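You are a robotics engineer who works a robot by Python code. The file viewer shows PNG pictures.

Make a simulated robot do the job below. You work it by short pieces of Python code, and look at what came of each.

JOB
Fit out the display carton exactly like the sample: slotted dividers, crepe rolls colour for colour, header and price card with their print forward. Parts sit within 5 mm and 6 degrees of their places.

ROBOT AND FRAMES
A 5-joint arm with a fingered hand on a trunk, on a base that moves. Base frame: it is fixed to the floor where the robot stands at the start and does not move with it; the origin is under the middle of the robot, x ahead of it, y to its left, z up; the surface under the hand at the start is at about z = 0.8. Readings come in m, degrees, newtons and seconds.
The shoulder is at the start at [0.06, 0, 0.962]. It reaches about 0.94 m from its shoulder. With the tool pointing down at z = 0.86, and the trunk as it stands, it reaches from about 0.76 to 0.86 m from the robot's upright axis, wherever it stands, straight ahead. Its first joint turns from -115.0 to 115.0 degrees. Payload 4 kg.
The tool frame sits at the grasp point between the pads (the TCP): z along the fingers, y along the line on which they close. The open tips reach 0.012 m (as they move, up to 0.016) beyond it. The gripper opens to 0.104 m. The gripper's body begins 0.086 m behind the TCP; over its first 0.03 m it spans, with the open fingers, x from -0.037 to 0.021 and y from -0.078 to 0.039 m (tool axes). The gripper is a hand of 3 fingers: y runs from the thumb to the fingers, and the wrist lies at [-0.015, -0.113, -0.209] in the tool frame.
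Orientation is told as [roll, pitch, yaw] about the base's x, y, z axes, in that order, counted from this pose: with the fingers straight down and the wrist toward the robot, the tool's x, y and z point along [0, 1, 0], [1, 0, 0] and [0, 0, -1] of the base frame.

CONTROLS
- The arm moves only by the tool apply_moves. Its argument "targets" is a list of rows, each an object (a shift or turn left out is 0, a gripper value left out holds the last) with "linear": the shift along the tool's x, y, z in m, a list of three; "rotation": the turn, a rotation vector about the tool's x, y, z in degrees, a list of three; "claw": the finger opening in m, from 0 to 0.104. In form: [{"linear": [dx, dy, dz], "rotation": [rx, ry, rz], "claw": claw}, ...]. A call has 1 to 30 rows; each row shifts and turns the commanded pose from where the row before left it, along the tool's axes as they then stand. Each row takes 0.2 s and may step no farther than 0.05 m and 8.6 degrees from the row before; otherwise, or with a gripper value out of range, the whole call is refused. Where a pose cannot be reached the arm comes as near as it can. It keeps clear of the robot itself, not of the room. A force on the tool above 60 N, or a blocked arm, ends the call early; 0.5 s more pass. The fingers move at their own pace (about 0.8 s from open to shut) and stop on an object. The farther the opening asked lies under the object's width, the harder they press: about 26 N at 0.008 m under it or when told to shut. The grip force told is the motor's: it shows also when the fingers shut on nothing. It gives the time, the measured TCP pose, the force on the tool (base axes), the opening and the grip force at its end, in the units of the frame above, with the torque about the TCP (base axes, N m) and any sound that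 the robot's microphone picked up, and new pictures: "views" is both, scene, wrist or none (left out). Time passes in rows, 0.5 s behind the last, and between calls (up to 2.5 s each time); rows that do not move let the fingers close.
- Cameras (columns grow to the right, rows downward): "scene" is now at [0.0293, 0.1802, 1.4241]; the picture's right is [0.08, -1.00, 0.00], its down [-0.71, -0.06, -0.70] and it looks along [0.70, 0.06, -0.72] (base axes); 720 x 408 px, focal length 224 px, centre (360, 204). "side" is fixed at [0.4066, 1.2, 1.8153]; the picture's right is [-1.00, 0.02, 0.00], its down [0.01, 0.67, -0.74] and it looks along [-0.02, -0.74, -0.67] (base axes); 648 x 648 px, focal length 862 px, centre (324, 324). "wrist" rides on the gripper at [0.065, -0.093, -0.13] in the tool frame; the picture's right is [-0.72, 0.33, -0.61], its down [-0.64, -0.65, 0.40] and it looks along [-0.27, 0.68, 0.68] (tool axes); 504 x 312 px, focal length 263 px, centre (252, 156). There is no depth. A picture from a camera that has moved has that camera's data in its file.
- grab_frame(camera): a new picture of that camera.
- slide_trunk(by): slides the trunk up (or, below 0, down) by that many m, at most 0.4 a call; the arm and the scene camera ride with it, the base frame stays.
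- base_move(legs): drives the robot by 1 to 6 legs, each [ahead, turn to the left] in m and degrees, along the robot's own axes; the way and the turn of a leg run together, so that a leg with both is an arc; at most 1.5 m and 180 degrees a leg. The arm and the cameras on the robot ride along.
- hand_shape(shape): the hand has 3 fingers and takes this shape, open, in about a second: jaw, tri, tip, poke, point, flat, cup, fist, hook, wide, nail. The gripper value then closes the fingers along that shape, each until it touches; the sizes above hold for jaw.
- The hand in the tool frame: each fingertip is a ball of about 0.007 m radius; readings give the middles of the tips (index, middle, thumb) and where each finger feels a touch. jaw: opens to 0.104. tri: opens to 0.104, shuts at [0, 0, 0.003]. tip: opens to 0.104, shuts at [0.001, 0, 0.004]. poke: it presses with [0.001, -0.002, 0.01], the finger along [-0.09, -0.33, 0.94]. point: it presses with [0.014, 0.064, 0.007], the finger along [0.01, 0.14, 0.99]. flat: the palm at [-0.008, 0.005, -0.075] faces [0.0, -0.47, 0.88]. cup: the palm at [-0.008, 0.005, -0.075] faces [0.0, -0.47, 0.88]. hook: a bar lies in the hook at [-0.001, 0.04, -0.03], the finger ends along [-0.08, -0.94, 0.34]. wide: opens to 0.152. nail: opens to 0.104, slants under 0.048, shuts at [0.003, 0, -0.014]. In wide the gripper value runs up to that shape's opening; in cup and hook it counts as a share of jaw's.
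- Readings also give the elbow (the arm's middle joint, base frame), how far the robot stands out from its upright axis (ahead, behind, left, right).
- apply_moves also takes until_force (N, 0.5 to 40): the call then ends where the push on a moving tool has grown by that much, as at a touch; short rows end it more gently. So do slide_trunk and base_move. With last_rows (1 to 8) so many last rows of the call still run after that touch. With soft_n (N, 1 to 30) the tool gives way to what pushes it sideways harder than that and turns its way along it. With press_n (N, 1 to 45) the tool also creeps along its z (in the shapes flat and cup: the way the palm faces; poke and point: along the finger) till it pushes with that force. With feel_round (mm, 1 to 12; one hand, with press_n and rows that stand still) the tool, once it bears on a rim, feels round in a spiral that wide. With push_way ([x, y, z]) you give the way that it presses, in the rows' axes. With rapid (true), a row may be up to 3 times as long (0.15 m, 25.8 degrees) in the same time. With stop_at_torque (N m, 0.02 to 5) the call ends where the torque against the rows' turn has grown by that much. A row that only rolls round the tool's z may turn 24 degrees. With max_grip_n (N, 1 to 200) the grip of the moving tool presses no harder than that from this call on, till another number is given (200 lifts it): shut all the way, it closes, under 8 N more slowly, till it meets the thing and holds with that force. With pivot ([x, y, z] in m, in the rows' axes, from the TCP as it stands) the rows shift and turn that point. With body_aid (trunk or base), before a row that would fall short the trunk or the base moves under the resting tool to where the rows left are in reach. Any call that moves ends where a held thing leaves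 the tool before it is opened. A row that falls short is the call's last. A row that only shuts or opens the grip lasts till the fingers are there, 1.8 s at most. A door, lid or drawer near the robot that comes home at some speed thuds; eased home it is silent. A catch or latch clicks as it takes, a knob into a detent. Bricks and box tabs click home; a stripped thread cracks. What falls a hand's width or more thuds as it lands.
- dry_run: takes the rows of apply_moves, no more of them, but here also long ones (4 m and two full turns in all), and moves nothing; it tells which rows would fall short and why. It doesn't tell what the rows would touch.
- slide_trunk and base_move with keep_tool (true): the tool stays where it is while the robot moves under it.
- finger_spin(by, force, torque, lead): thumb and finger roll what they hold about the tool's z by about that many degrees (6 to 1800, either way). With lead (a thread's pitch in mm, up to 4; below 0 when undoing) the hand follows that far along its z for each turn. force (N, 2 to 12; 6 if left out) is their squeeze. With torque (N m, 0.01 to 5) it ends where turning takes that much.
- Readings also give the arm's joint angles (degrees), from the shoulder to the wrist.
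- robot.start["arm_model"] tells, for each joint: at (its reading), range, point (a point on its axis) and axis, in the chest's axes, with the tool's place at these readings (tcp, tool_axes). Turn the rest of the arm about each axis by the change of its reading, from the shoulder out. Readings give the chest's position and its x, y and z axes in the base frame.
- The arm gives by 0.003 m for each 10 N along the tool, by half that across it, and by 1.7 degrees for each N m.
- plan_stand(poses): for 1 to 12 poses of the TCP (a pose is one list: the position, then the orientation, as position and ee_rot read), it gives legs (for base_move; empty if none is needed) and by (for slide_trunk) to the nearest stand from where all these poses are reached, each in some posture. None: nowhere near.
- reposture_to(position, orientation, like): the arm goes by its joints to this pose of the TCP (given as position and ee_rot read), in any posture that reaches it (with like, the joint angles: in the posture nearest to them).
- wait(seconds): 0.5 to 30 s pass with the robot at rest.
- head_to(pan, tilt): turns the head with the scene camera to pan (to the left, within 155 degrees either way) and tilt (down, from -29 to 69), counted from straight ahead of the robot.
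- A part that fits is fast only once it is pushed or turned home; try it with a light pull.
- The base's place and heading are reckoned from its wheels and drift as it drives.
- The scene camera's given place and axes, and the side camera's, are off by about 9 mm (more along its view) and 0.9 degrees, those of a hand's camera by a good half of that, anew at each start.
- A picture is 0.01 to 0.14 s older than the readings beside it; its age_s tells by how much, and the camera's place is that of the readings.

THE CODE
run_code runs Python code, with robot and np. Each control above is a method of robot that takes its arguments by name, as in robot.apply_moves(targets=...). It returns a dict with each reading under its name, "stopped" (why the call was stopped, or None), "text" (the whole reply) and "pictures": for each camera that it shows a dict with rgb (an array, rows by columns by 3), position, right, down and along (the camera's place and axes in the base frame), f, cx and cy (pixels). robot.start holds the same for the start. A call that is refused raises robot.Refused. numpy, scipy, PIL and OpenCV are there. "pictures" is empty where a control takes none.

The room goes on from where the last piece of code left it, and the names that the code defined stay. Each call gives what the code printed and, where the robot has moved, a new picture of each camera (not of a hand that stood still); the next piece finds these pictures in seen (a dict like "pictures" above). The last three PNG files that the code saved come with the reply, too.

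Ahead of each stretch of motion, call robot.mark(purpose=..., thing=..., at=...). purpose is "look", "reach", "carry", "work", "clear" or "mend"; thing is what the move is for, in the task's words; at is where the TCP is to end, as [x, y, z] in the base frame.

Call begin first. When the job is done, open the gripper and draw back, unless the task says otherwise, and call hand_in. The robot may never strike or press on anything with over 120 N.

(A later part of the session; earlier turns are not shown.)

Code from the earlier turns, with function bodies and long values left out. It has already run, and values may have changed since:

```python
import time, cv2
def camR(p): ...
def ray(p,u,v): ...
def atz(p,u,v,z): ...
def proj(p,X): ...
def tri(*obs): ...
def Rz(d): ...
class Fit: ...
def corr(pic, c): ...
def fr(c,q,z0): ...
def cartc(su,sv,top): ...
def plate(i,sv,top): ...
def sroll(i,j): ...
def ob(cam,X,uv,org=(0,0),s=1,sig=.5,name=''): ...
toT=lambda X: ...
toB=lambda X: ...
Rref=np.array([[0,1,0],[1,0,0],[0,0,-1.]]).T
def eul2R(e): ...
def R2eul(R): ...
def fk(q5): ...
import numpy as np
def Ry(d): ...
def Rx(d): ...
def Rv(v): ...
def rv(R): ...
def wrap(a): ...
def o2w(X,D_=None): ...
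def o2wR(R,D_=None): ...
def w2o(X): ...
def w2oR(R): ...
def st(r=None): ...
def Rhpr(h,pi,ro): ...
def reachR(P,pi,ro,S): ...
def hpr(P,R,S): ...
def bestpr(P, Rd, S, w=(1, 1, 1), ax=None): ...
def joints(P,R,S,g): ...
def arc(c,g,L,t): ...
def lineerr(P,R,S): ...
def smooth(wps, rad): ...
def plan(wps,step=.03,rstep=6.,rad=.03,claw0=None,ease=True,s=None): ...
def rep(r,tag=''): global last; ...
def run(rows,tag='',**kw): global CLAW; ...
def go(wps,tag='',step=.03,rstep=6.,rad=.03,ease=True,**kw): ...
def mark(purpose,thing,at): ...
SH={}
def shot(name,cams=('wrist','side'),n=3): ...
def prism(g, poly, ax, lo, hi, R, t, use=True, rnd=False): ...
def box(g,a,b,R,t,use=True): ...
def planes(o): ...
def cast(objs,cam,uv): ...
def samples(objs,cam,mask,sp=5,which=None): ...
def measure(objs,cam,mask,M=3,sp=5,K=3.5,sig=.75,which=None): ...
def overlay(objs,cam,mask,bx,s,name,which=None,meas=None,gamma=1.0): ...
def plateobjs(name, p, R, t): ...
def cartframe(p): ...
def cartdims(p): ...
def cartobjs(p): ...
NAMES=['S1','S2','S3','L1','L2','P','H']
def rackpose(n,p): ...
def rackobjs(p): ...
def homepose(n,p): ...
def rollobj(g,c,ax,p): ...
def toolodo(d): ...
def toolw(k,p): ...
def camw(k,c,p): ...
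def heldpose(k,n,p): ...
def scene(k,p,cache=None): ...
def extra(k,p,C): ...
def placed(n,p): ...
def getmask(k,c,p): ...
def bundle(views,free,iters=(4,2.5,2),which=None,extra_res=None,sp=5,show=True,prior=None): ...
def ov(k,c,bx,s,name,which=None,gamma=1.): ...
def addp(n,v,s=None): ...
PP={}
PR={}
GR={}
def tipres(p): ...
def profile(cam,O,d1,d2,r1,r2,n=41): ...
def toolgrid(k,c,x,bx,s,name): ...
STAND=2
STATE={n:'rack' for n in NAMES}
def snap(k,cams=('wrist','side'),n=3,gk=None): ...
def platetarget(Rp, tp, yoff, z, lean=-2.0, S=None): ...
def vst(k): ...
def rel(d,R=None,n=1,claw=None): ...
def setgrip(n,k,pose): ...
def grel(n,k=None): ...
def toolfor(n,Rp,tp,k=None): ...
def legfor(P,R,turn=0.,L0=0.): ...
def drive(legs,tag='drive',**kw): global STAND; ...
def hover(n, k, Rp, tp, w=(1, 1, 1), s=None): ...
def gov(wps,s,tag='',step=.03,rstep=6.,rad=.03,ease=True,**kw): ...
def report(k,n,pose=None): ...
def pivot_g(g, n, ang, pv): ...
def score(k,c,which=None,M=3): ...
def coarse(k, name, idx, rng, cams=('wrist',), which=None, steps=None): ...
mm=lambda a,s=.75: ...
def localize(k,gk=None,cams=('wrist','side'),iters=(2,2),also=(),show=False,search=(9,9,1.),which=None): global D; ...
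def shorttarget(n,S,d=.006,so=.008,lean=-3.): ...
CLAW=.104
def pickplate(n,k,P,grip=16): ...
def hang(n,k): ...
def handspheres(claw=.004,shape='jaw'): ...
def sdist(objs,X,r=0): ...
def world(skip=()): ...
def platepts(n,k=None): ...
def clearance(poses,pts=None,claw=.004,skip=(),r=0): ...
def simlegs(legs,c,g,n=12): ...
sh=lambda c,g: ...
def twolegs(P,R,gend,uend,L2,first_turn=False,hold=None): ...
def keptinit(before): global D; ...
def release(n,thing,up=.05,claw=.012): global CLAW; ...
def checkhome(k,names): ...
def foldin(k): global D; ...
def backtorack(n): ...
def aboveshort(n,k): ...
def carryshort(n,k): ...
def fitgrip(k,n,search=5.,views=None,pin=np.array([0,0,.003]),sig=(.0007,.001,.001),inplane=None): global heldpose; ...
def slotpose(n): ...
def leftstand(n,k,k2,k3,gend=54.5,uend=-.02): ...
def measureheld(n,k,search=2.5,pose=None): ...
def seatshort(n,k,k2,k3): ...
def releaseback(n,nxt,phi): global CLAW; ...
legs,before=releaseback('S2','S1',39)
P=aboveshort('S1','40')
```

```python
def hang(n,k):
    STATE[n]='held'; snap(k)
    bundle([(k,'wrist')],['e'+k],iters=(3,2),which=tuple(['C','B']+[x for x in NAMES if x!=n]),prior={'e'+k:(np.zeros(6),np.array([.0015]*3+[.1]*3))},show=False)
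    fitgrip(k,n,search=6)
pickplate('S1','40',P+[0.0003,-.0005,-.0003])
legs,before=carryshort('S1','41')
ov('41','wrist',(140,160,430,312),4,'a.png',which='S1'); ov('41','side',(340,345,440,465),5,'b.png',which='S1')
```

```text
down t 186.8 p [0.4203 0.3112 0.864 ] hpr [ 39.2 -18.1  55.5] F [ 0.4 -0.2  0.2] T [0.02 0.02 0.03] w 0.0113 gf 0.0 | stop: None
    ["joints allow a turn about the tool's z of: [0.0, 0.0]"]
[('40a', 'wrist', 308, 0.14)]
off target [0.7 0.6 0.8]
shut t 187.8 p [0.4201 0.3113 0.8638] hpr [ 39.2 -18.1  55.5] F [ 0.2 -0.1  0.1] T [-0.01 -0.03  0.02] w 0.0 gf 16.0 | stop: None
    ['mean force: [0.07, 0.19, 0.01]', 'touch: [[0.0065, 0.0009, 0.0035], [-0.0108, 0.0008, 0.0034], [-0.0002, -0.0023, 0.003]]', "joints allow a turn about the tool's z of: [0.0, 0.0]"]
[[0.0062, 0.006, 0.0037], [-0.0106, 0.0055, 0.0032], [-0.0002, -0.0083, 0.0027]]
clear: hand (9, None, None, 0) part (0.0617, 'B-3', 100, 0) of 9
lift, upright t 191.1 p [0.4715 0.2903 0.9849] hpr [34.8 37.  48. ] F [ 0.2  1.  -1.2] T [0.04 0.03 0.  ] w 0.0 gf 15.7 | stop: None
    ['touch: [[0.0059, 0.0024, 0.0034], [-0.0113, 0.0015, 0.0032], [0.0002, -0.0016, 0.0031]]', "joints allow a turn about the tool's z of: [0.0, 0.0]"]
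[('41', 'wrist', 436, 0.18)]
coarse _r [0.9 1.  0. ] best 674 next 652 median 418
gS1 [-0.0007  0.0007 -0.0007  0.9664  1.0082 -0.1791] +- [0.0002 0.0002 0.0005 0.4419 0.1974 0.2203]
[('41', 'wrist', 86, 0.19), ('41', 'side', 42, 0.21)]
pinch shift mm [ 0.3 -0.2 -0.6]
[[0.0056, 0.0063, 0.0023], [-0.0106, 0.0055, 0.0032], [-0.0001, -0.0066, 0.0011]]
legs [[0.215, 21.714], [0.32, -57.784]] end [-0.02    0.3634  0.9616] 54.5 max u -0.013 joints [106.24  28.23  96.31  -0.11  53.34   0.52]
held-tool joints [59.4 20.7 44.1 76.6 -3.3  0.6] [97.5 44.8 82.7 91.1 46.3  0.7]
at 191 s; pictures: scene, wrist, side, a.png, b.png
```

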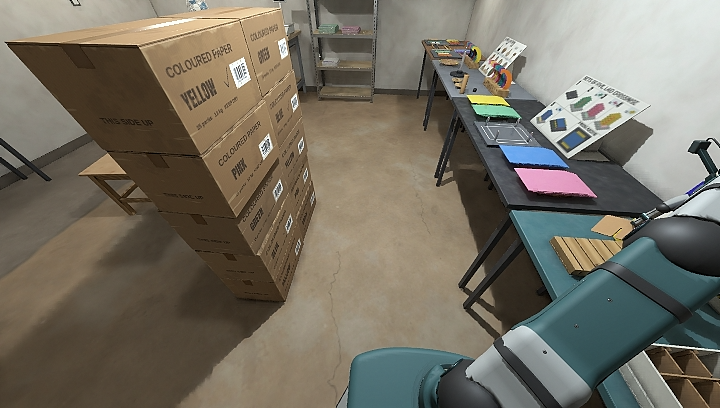

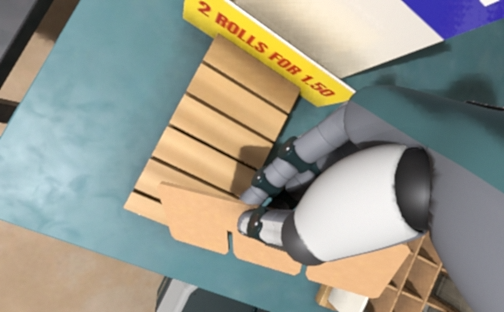

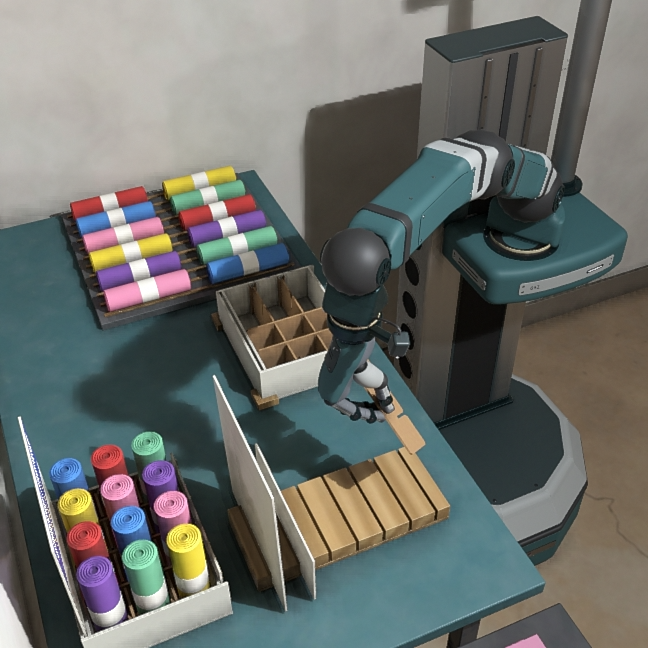

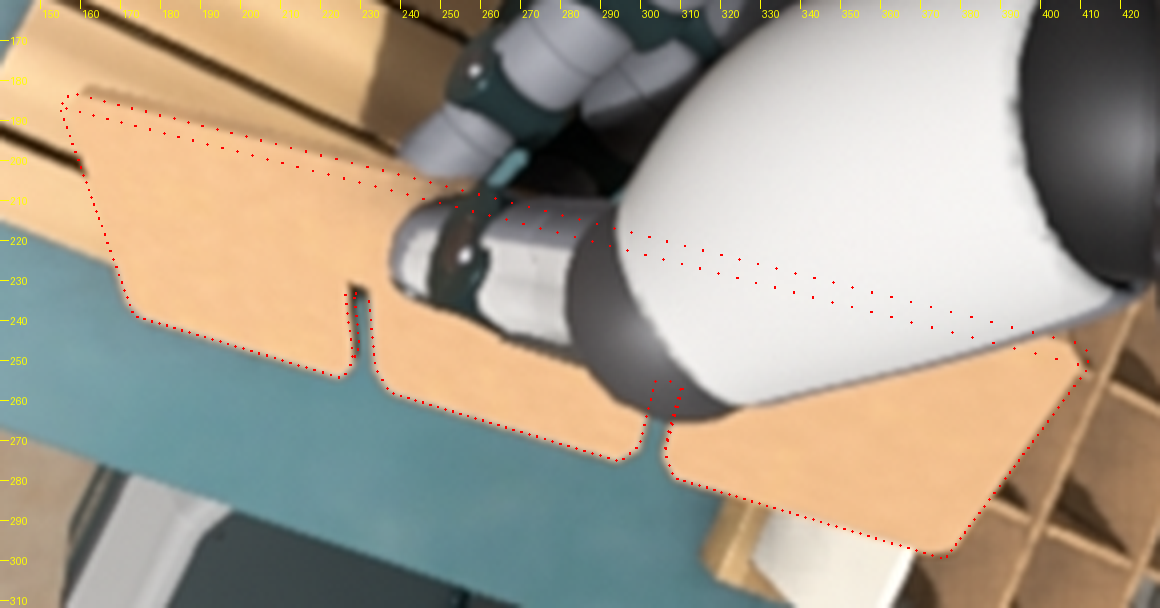

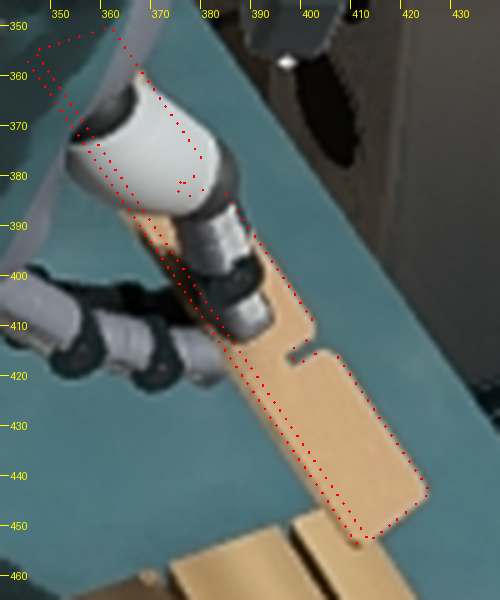

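```python
PP['gS1']=PP['gS1']+[-.0015,0,.0015,0,1.5,0]; fitgrip('41','S1',search=None)
leftstand('S1','41','42','43',gend=55,uend=-.015)
ov('43','wrist',(80,100,430,312),4,'a.png'); ov('43','side',(210,230,380,380),5,'b.png')
```

```text
gS1 [-0.0008  0.0007 -0.0007  0.9189  1.1691 -0.1649] +- [0.0002 0.0002 0.0005 0.461  0.1977 0.2307]
[('41', 'wrist', 86, 0.1), ('41', 'side', 41, 0.25)]
pinch shift mm [ 0.3 -0.2 -0.6]
legs [[0.195, 21.169], [0.32, -56.739]] end [-0.015   0.3446  0.9616] 55.0 max u -0.013 joints [106.06  25.64 100.55  -1.92  53.26   0.5 ]
held-tool joints [59.2 19.  43.6 75.9 -1.4  0.6] [95.1 45.1 85.  91.3 46.5  0.7]
drive t 203.7 p [0.4649 0.3039 0.9846] hpr [-13.4  36.9  -1.2] F [-0.4 -0.2 -0.5] T [-0.    0.04 -0.02] w 0.0 gf 16.6 | stop: None
    ['touch: [[0.0061, 0.002, 0.0026], [-0.011, 0.0007, 0.003], [0.0001, -0.0018, 0.003]]']
   base [-0.025   0.3477  0.9628] 56.33
kept: D [ 0.0089 -0.0017 -1.6224]
coarse e42 [-0.0033  0.0065  1.25  ] best 3107 next 3022 median 1919
[('42', 'wrist', 311, 0.21), ('42', 'side', 707, 0.14)]
D [ 0.0125 -0.0037 -0.1986] e [ 0.  -0.   0.7] 
target [ 0.4741 -0.1105  0.9421] -18.92 54.06 left error (in-plane, lean, yaw) [0.63 0.25 0.26]
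clear: hand (0.0226, 'Cg-1-11', 17, 19) part (0.0123, 'Cg111', 95, 13) of 20
over carton t 208.2 p [ 0.4747 -0.1095  0.9437] hpr [-50.3 -18.8  54.1] F [ 0.6  0.3 -0.1] T [-0.03 -0.01  0.02] w 0.0002 gf 15.9 | stop: None
    ['touch: [[0.0069, 0.0017, 0.0044], [-0.011, 0.001, 0.0019], [0.0004, -0.0016, 0.003]]', "joints allow a turn about the tool's z of: [0.0, 0.0]"]
coarse e43 [ 0.0023 -0.0015  0.    ] best 798 next 781 median 531
e43 [ 0.0027 -0.002  -0.0011 -0.011   0.0602 -0.0338] +- [0.0002 0.0014 0.0003 0.0991 0.0964 0.2039]
[('43', 'wrist', 121, 0.24)]
coarse _r [-1.   2.5 -1.5] best 686 next 663 median 558
gS1c [-0.0043 -0.0015  0.0032 -0.1002  4.6543  0.0836] +- [0.0003 0.0002 0.0005 0.466  0.2304 0.3099]
[('43', 'wrist', 95, 0.16), ('43', 'side', 49, 0.77)]
pinch shift mm [ 0.  -1.4  2.9]
S1 rel home mm [-2.5  0.9 84.5] deg [-0.4   3.84  0.48] ends [array([-3.1,  0.9, 84. ]), array([-1.8,  0.9, 85. ])]
at 208 s; pictures: scene, wrist, side, a.png, b.png
```

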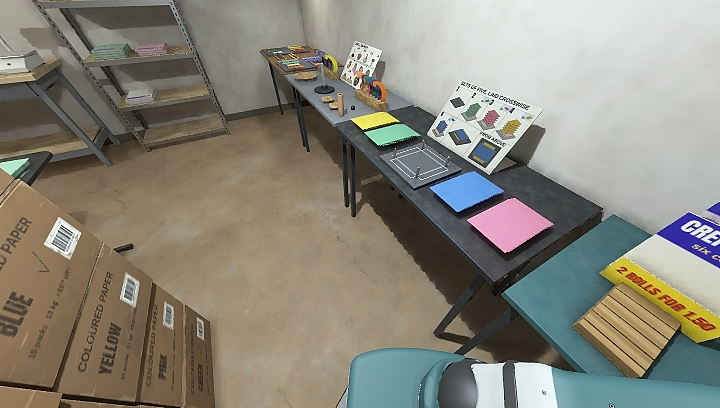

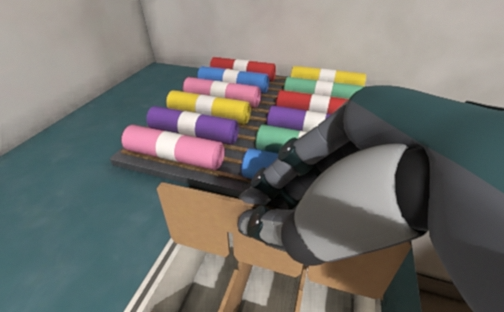

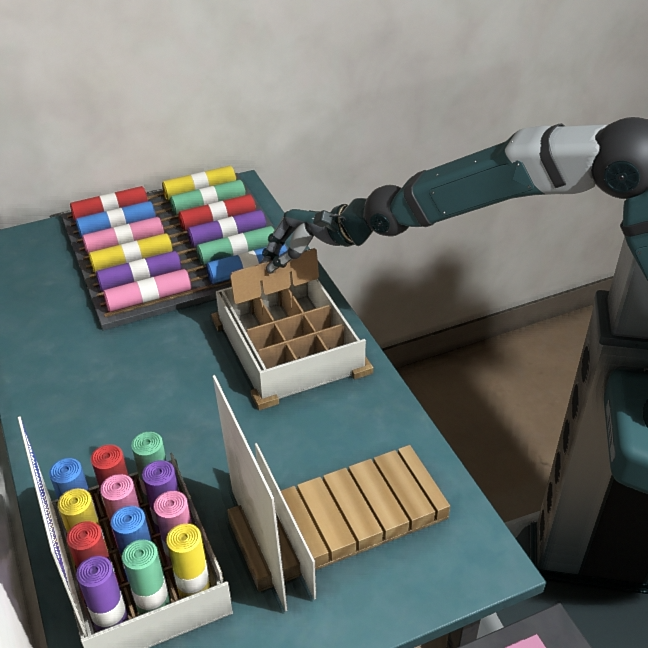

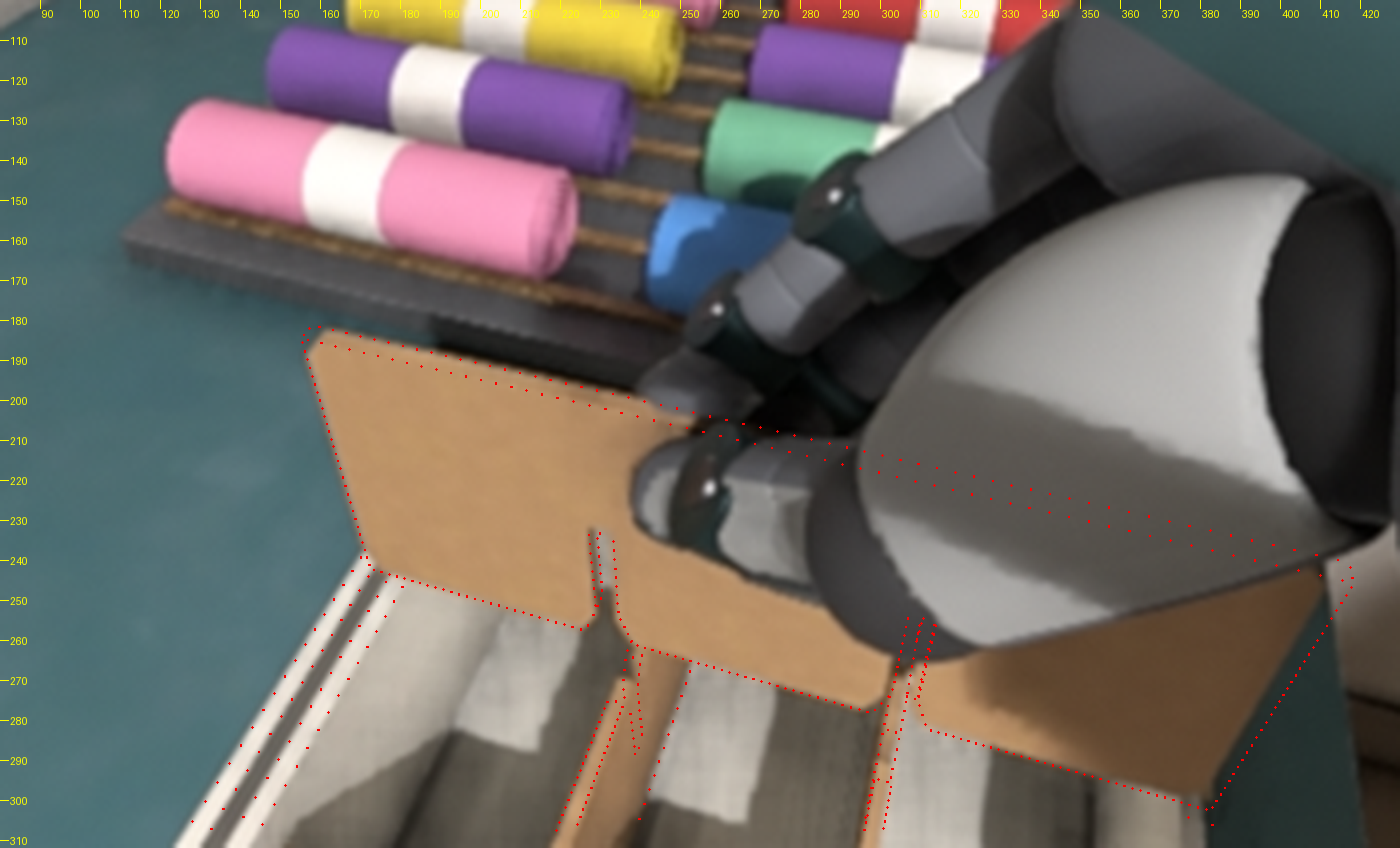

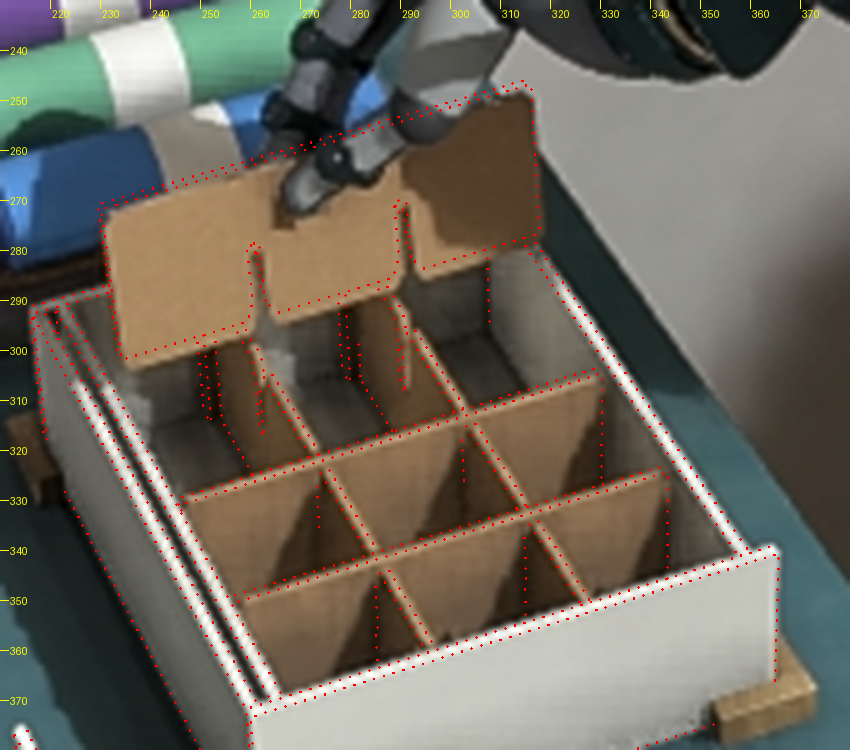

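```python
RN=['RF%d'%i for i in range(6)]+['RN%d'%i for i in range(6)]
COL=dict(zip(RN,['pink','purple','yellow','pink','blue','red','blue','green','purple','red','green','yellow']))
ROLLS={n:'tray' for n in RN}
addp('tray',[.566,-.25,0],[.02,.02,2]); addp('trp',[.0595,.095,.038],[.003,.005,.01]); addp('rr',.02,.002); addp('hr',.15,.002); addp('tb',[.186,.025,-.325,.015],[.01,.01,.01,.005])
for n in RN: addp('t'+n,[0,0,0],[.003,.0005,.3])
def traypose(n,p):
    R=Rz(p['tray'][2]); q=p['t'+n]; pit,du,z=p['trp']
    return np.array([p['tray'][0],p['tray'][1],p['z0']])+R@[(du if n[1]=='F' else -du)+q[0],-int(n[2])*pit+q[1],z],R@Rz(q[2])@[1,0,0]
def cellc(i,j,p):
    R,t=cartframe(p); uf,ub,uc=cartdims(p); return t+R@[uc+(i-1)*p['pitch'],(1.5-j)*p['pitch'],p['tw']]
def cellpose(n,p):
    q=p['c'+n]; return cellc(*CELL[n],p)+[q[0],q[1],p['hr']/2+q[4]],Rv([q[2],q[3],0])@[0,0,-1]
def heldroll(k,n,p):
    P,R=toolw(k,p); c,ax,Rb=GR[n]; g=p['g'+n]; return P+R@(c+Rb@g[:3]),R@Rb@Rv([0,g[3],g[4]])@[1,0,0]
def extra(k,p,C):
    R=Rz(p['tray'][2]); t=np.array([p['tray'][0],p['tray'][1],p['z0']]); a,b,c,h=p['tb']
    o=C('Y',lambda:[box('Y',[-a,c,0],[a,b,h],R,t)])
    for n,w in SH[k].get('rolls',{n:'tray' for n in RN}).items():
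        if w=='tray': o=o+C(n+w,lambda:[rollobj(n,*traypose(n,p),p)])
        elif w=='cell': o=o+C(n+w,lambda:[rollobj(n,*cellpose(n,p),p)])
        elif w=='held': o=o+[rollobj(n,*heldroll(k,n,p),p)]
    return o
CELL={}
ov('37','wrist',(130,20,400,170),5,'a.png',which=('R','Y')); ov('41','side',(55,160,310,335),5,'b.png',which=('R','Y'))
```

```text
at 208 s; pictures: a.png, b.png
```

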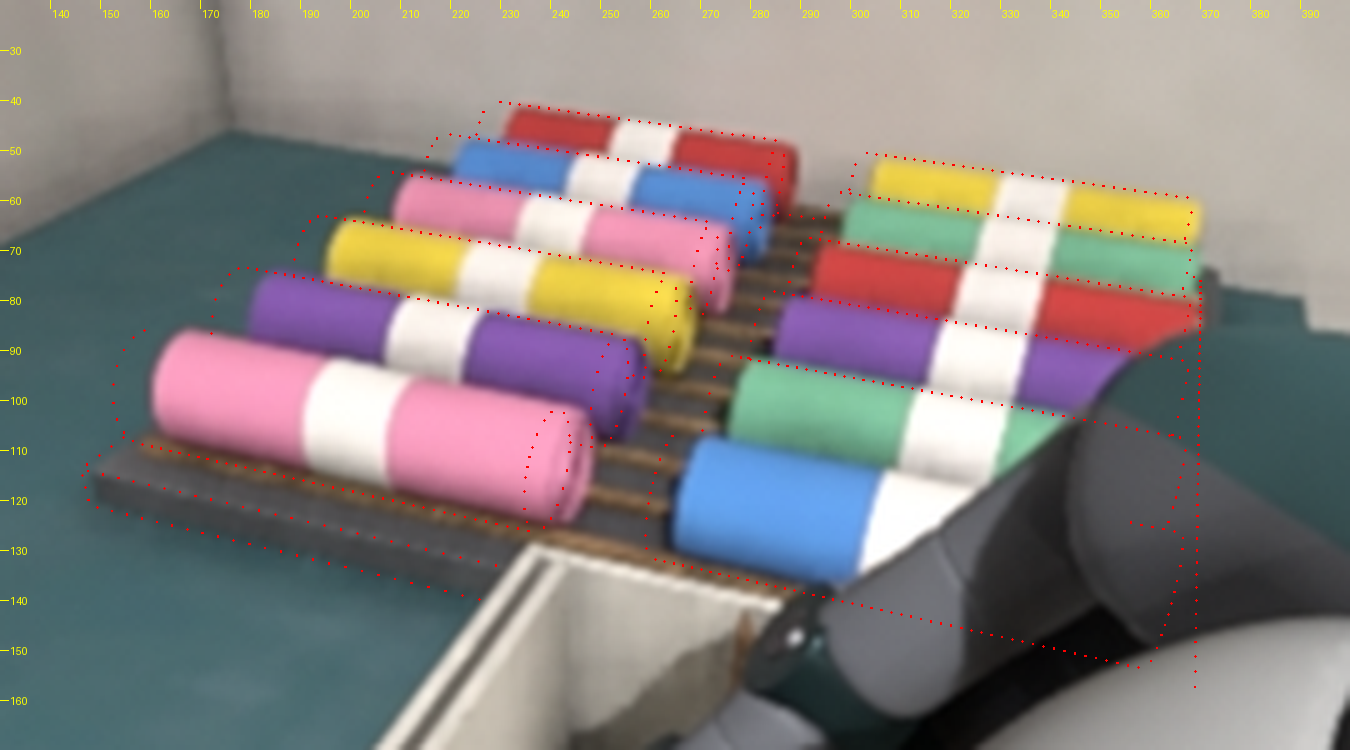

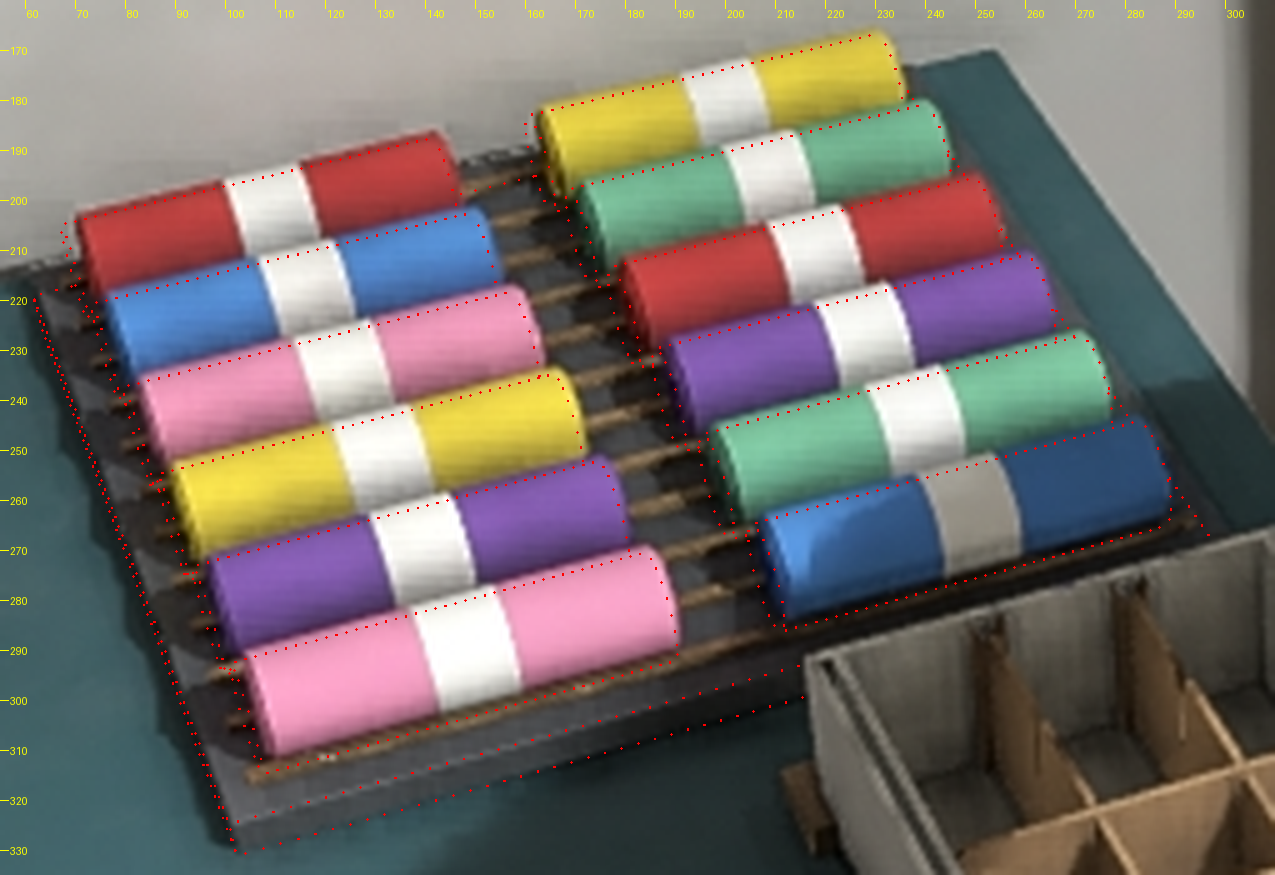

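```python
PP['tray']=np.array([.562,-.252,-.2]); PP['trp']=np.array([.059,.0925,.038]); PP['hr']=.147; PP['tb']=np.array([.188,.027,-.325,.014]); PP['rr']=.0198
tv=[('41','side'),('28','wrist'),('31','wrist'),('37','wrist'),('36','wrist'),('21','wrist')]
t0=time.time()
bundle(tv,['tray','trp','rr','hr','tb'],iters=(5,4,3,2),which=('R','Y'),sp=6); print(time.time()-t0)
ov('37','wrist',(130,20,400,170),5,'a.png',which=('R','Y'))
```

```text
tray [ 0.5604 -0.2607 -0.1724] +- [0.0001 0.0003 0.0369]
trp [0.06   0.0948 0.0351] +- [0.0001 0.0001 0.0002]
rr 0.0177 +- 0.0001
hr 0.1482 +- 0.0002
tb [ 0.1894  0.0363 -0.3373  0.0124] +- [0.0006 0.0009 0.0024 0.0008]
[('41', 'side', 459, 0.24), ('28', 'wrist', 294, 0.26), ('31', 'wrist', 324, 0.3), ('37', 'wrist', 263, 0.28), ('36', 'wrist', 252, 0.27), ('21', 'wrist', 8, 0.31)]
15.947762727737427
at 208 s; pictures: a.png
```

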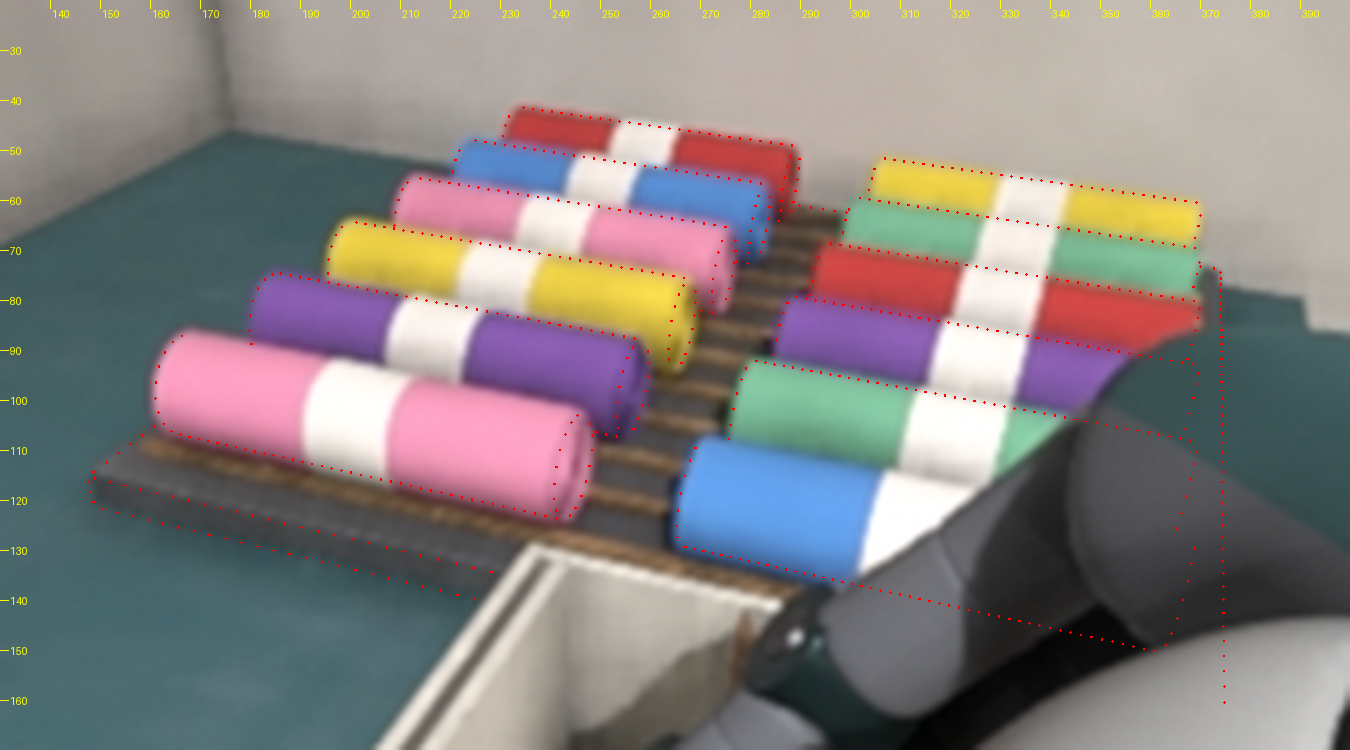

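```python
t0=time.time()
ks=['2','4','5','11','12','21','24','25','27','28','31','32','33','35','36','37','39','40','42']
views=[('0','side'),('33','side'),('41','side'),('0','wrist')]+[(k,'wrist') for k in ks]
stands=sorted({SH[k]['stand'] for k in ks}); print(stands)
# put each shot's own shift back to zero where the stand's drift can take it
pri={'e'+k:(np.zeros(6),np.array([.0007]*3+[.08]*3)) for k in ks+['0']}
for s_ in stands:
    kk=[k for k in ks if SH[k]['stand']==s_]; m=np.mean([PP['e'+k][:2] for k in kk],0); PP['D%d'%s_][:2]+=m
    for k in SH:
        if SH[k]['stand']==s_: PP['e'+k][:2]-=m
free=['side','wrist','z0','cart','cd','rack','rb','zb','tray','trp','rr','hr','tb']+['D%d'%s_ for s_ in stands]+['e'+k for k in ks+['0']]
wh={None:('C','B','P','H','R','Y','L')}
bundle(views,free,iters=(2.5,2),extra_res=tipres,sp=10,show=False,prior=pri,which=wh); print(time.time()-t0)
for n in ('side','wrist','z0','cart','cd','rack','zb','tray','trp','rr','hr','tb'): print(n,np.round(PP[n],4),end='; ')
print([(k,(PP['e'+k][:3]*1e3).round(1).tolist()) for k in ks])
```

```text
[1, 2, 3, 4, 6, 7, 8, 9, 10, 11]
[('0', 'side', 479, 0.2), ('33', 'side', 682, 0.16), ('41', 'side', 665, 0.16), ('0', 'wrist', 118, 0.19), ('2', 'wrist', 228, 0.15), ('4', 'wrist', 174, 0.17), ('5', 'wrist', 129, 0.17), ('11', 'wrist', 170, 0.13), ('12', 'wrist', 152, 0.17), ('21', 'wrist', 213, 0.16), ('24', 'wrist', 234, 0.16), ('25', 'wrist', 81, 0.15), ('27', 'wrist', 137, 0.15), ('28', 'wrist', 305, 0.24), ('31', 'wrist', 368, 0.19), ('32', 'wrist', 173, 0.16), ('33', 'wrist', 88, 0.12), ('35', 'wrist', 191, 0.13), ('36', 'wrist', 280, 0.16), ('37', 'wrist', 298, 0.21), ('39', 'wrist', 203, 0.17), ('40', 'wrist', 106, 0.12), ('42', 'wrist', 153, 0.15)]
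102.35150003433228
side [-0.0057  0.0019 -0.0001  0.2499 -0.1709  0.4909]; wrist [-0.005  -0.0019  0.0095 -0.1671 -0.0756  0.2216]; z0 0.8002; cart [ 0.4664 -0.0563 -0.2201]; cd [0.1805 0.2169 0.07  ]; rack [ 0.5381  0.3035 -0.232 ]; zb 0.0065; tray [ 0.56   -0.2609 -0.2632]; trp [0.0598 0.0948 0.0354]; rr 0.0178; hr 0.1477; tb [ 0.1893  0.0354 -0.3368  0.0123]; [('2', [-0.1, 0.0, -1.0]), ('4', [-0.3, 0.1, 0.7]), ('5', [0.3, -0.1, -0.3]), ('11', [0.0, 0.0, -0.4]), ('12', [-0.0, 0.0, -0.2]), ('21', [0.1, 0.2, 0.2]), ('24', [0.3, 0.4, -0.1]), ('25', [-0.4, -0.6, -0.1]), ('27', [-0.5, -0.2, 1.4]), ('28', [1.0, 0.1, 0.0]), ('31', [-0.5, 0.1, 0.1]), ('32', [-0.4, -0.2, -0.0]), ('33', [0.4, 0.2, -0.1]), ('35', [-0.9, 0.4, 0.4]), ('36', [0.4, 0.4, -0.1]), ('37', [0.6, -0.8, 0.4]), ('39', [-0.7, -0.1, -0.5]), ('40', [0.7, 0.1, 0.2]), ('42', [0.0, 0.0, 0.4])]
at 208 s; pictures: none, as the robot has not moved
```

```python
D=PP['D%d'%STAND].copy(); PP['e43']=np.zeros(6); PP['gS1c']=PP['gS1'].copy()
for n in ('L1','L2','S2','S3'): PP['h'+n]=PP['h'+n]*1
def measureheld(n,k,search=3.,pose=None,do_coarse=True,views=None):
    wh=tuple(['C','B','R','Y']+[x for x in NAMES if x!=n])
    if do_coarse: coarse(k,'e'+k,(0,1,2),(mm(4.5),mm(4.5),mm(1.5)),which=wh)
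    bundle([(k,'wrist')],['e'+k],iters=(2,2),which=wh,prior={'e'+k:(np.zeros(6),np.array([.004,.004,.0007,.1,.1,.3]))},sp=3)
    fitgrip(k,n,search=search,views=views); report(k,n,pose or (slotpose(n) if n[0]=='S' else None))
measureheld('S1','43',search=5)
ov('43','wrist',(100,150,430,312),4,'a.png'); ov('43','side',(220,235,340,320),7,'b.png')
```

```text
coarse e43 [0.0008 0.     0.    ] best 3339 next 3305 median 2808
e43 [ 0.0013 -0.0005 -0.0012 -0.1487  0.0779 -0.0473] +- [0.0001 0.0003 0.0003 0.0408 0.0571 0.0357]
[('43', 'wrist', 571, 0.25)]
coarse _r [-1.   4.5 -2. ] best 779 next 769 median 579
gS1c [-0.0038 -0.0006  0.002  -0.1974  5.307  -0.0556] +- [0.0003 0.0002 0.0004 0.373  0.2196 0.2768]
[('43', 'wrist', 94, 0.14), ('43', 'side', 87, 0.31)]
pinch shift mm [ 1.1 -0.4  1.5]
S1 rel home mm [-7.2  1.4 84.8] deg [-0.52  4.35  0.41] ends [array([-7.8,  1.4, 84.2]), array([-6.6,  1.4, 85.5])]
at 208 s; pictures: a.png, b.png
```

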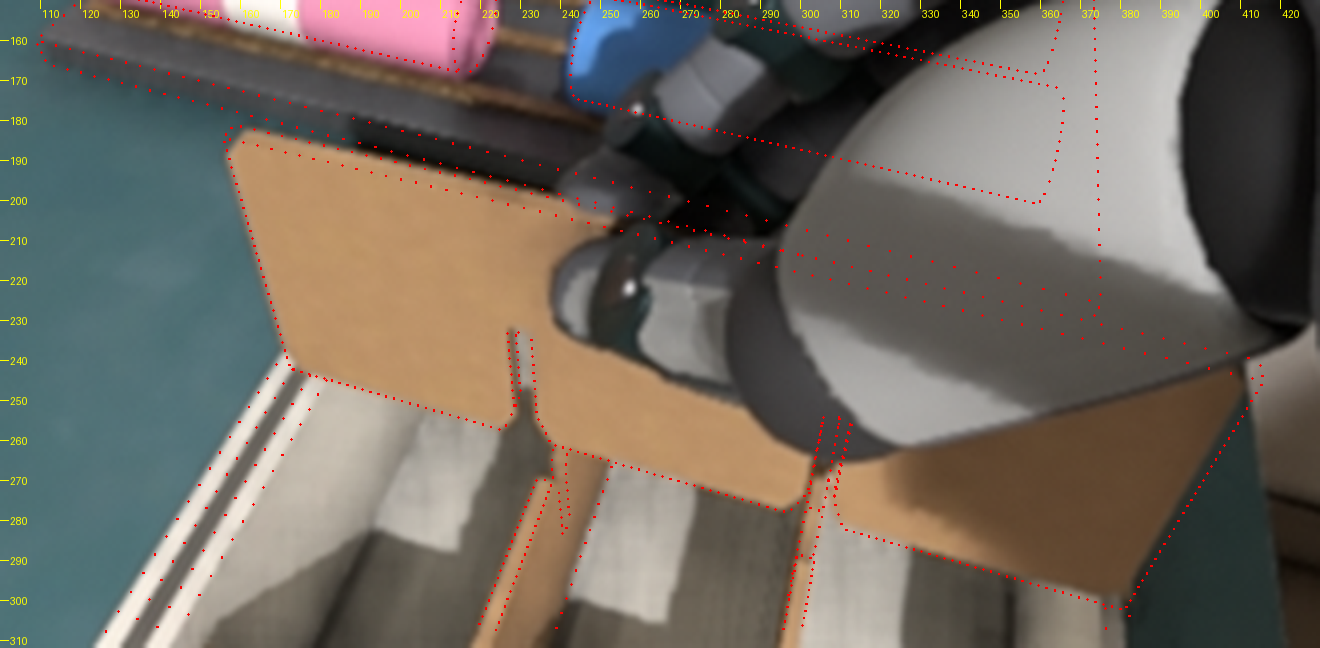

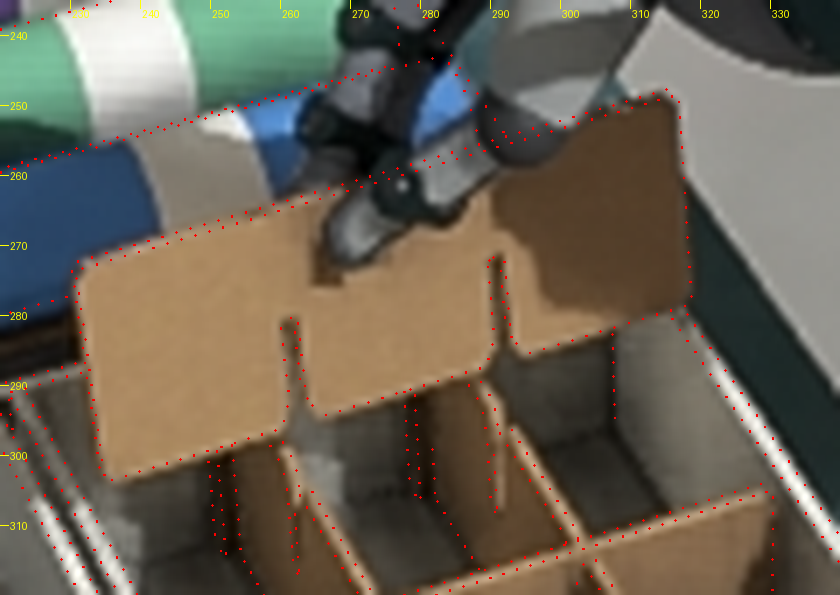

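```python
def fitgrip2(k,n,views=None,leans=(-3,0,3),show=True,base=None):
    gk='g'+SH[k].get('gk',n); R0_,t0=GR[n]; views=views or [(k,'wrist'),(k,'side')]
    tc=np.array([0,0,.003]); q=R0_.T@(tc-t0); g0=(PP[gk] if base is None else base).copy(); out=[]
    def ex(p):
        qq=Rv(p[gk][3:]).T@(q-p[gk][:3]); return np.r_[qq[0]/.0004,(qq[1:]-q[1:])/.001]
    for dl in leans:
        r=g0[3:]+[0,dl,0]; PP[gk]=np.r_[q-Rv(r)@np.r_[0,q[1:]],r]; PR[gk]=(PP[gk].copy(),np.array([.01]*3+[5]*3))
        import io,contextlib
        with contextlib.redirect_stdout(io.StringIO()): bundle(views,[gk],iters=(4,3,2),which=n,extra_res=ex,sp=3,show=False)
        sc=sum(score(a,c,n) for a,c in views); out.append((sc,PP[gk].copy()))
        if show: print('start',dl,'score %.1f'%sc,PP[gk],'pinch mm',(ex(PP)*[.4,1,1]).round(1))
    PP[gk]=max(out,key=lambda t:t[0])[1]
fitgrip2('43','S1',leans=(-2,0,2,4),base=PP['gS1']); report('43','S1',slotpose('S1'))
ov('43','wrist',(140,170,430,312),5,'a.png',which='S1')
```

```text
start -2 score 65.2 [-0.0033 -0.0004  0.0013  0.0585  5.4005  0.5649] pinch mm [ 0.4  0.5 -1.1]
start 0 score 59.1 [-0.0033 -0.0004  0.0014  0.0339  5.4133  0.5845] pinch mm [ 0.4  0.4 -1.1]
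start 2 score 63.0 [-0.0033 -0.0004  0.0012 -0.0245  5.4205  0.4091] pinch mm [ 0.4  0.4 -0.9]
start 4 score 63.5 [-0.0033 -0.0004  0.0013  0.1102  5.5613  0.526 ] pinch mm [ 0.3  0.5 -1. ]
S1 rel home mm [-6.6  1.6 84.2] deg [-0.27  4.45  1.03] ends [array([-8. ,  1.5, 83.9]), array([-5.2,  1.6, 84.5])]
at 208 s; pictures: a.png
```

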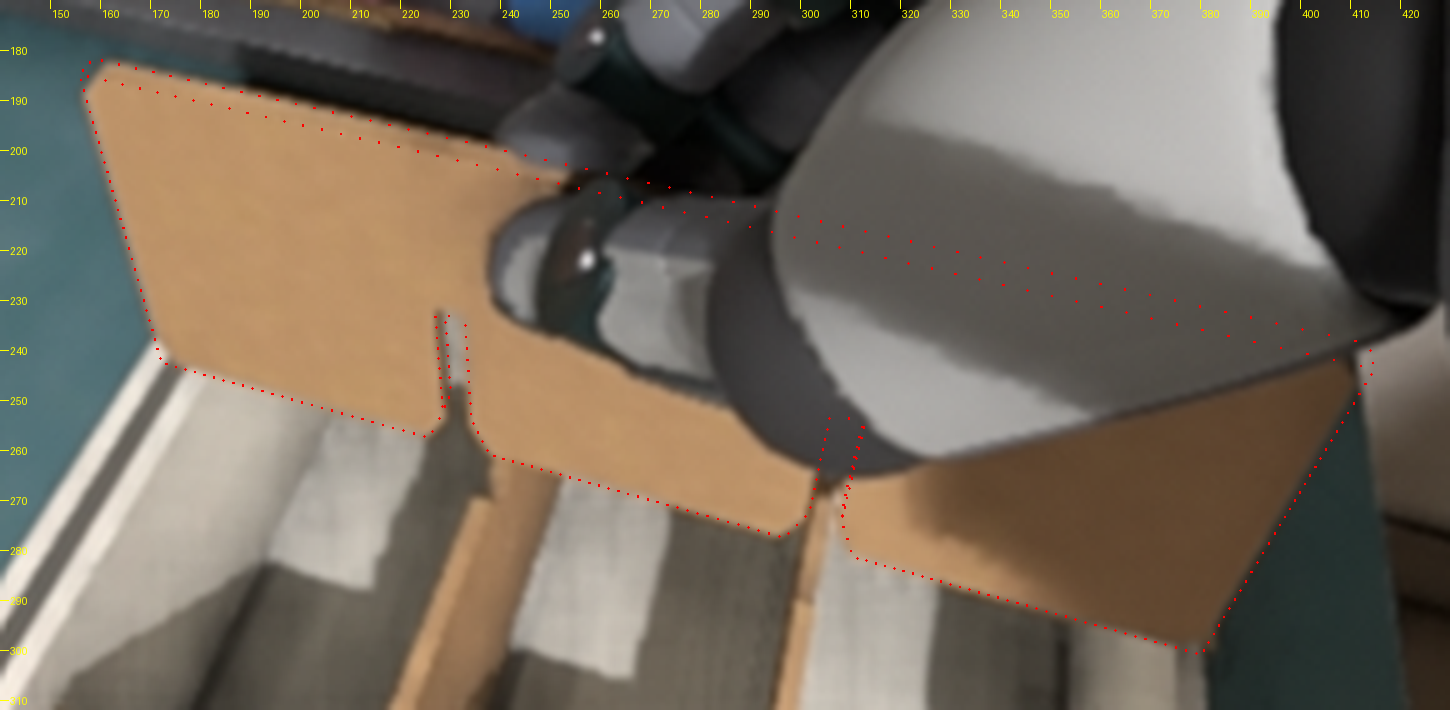

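```python
Rh,th=slotpose('S1')
P,pi,ro,s=hover('S1','43',Rh,th+[0,0,.0695],w=(1,1,1.5))
gov([[*P,pi,ro]],s,'hover',step=.012)
snap('44',gk='S1d'); addp('gS1d',PP['gS1c'],[.002]*3+[2]*3); PP['e44']=PP['e43'].copy(); wh=('C','B','R','Y','L','S2','S3')
bundle([('44','wrist')],['e44'],iters=(3,2),which=wh,prior={'e44':(np.zeros(6),np.array([.004,.004,.0007,.1,.1,.3]))},sp=3)
fitgrip2('44','S1',leans=(-2,0,2)); report('44','S1',(Rh,th))
ov('44','wrist',(130,160,430,312),5,'a.png'); ov('44','side',(220,245,340,330),7,'b.png')
```

```text
target [ 0.4732 -0.1095  0.9283] -22.56 53.02 left error (in-plane, lean, yaw) [1.31 1.08 1.25]
hover t 209.1 p [ 0.4715 -0.1101  0.9275] hpr [-50.8 -22.3  53. ] F [0.3 0.2 0.4] T [0.03 0.01 0.02] w 0.0002 gf 15.6 | stop: None
    ['touch: [[0.0059, 0.0016, 0.0042], [-0.0115, 0.0011, 0.0026], [0.0003, -0.001, 0.0029]]', "joints allow a turn about the tool's z of: [0.0, 0.0]"]
e44 [ 0.0009 -0.0004 -0.0001 -0.164   0.0805 -0.1096] +- [0.0001 0.0004 0.0003 0.0383 0.0555 0.0374]
[('44', 'wrist', 549, 0.22)]
start -2 score 58.5 [-0.0034 -0.0005  0.0017 -0.2796  5.5927  0.3204] pinch mm [ 0.4  0.3 -1.3]
start 0 score 56.6 [-0.0033 -0.0005  0.0016 -0.2454  5.3619  0.4199] pinch mm [ 0.5  0.3 -1.3]
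start 2 score 56.5 [-0.0034 -0.0005  0.0017 -0.3294  5.5615  0.3632] pinch mm [ 0.4  0.2 -1.4]
S1 rel home mm [ 0.6 -0.9 68.8] deg [0.8  1.26 0.97] ends [array([-0.7, -0.9, 69.9]), array([ 1.9, -0.9, 67.8])]
at 209 s; pictures: scene, wrist, side, a.png, b.png
```

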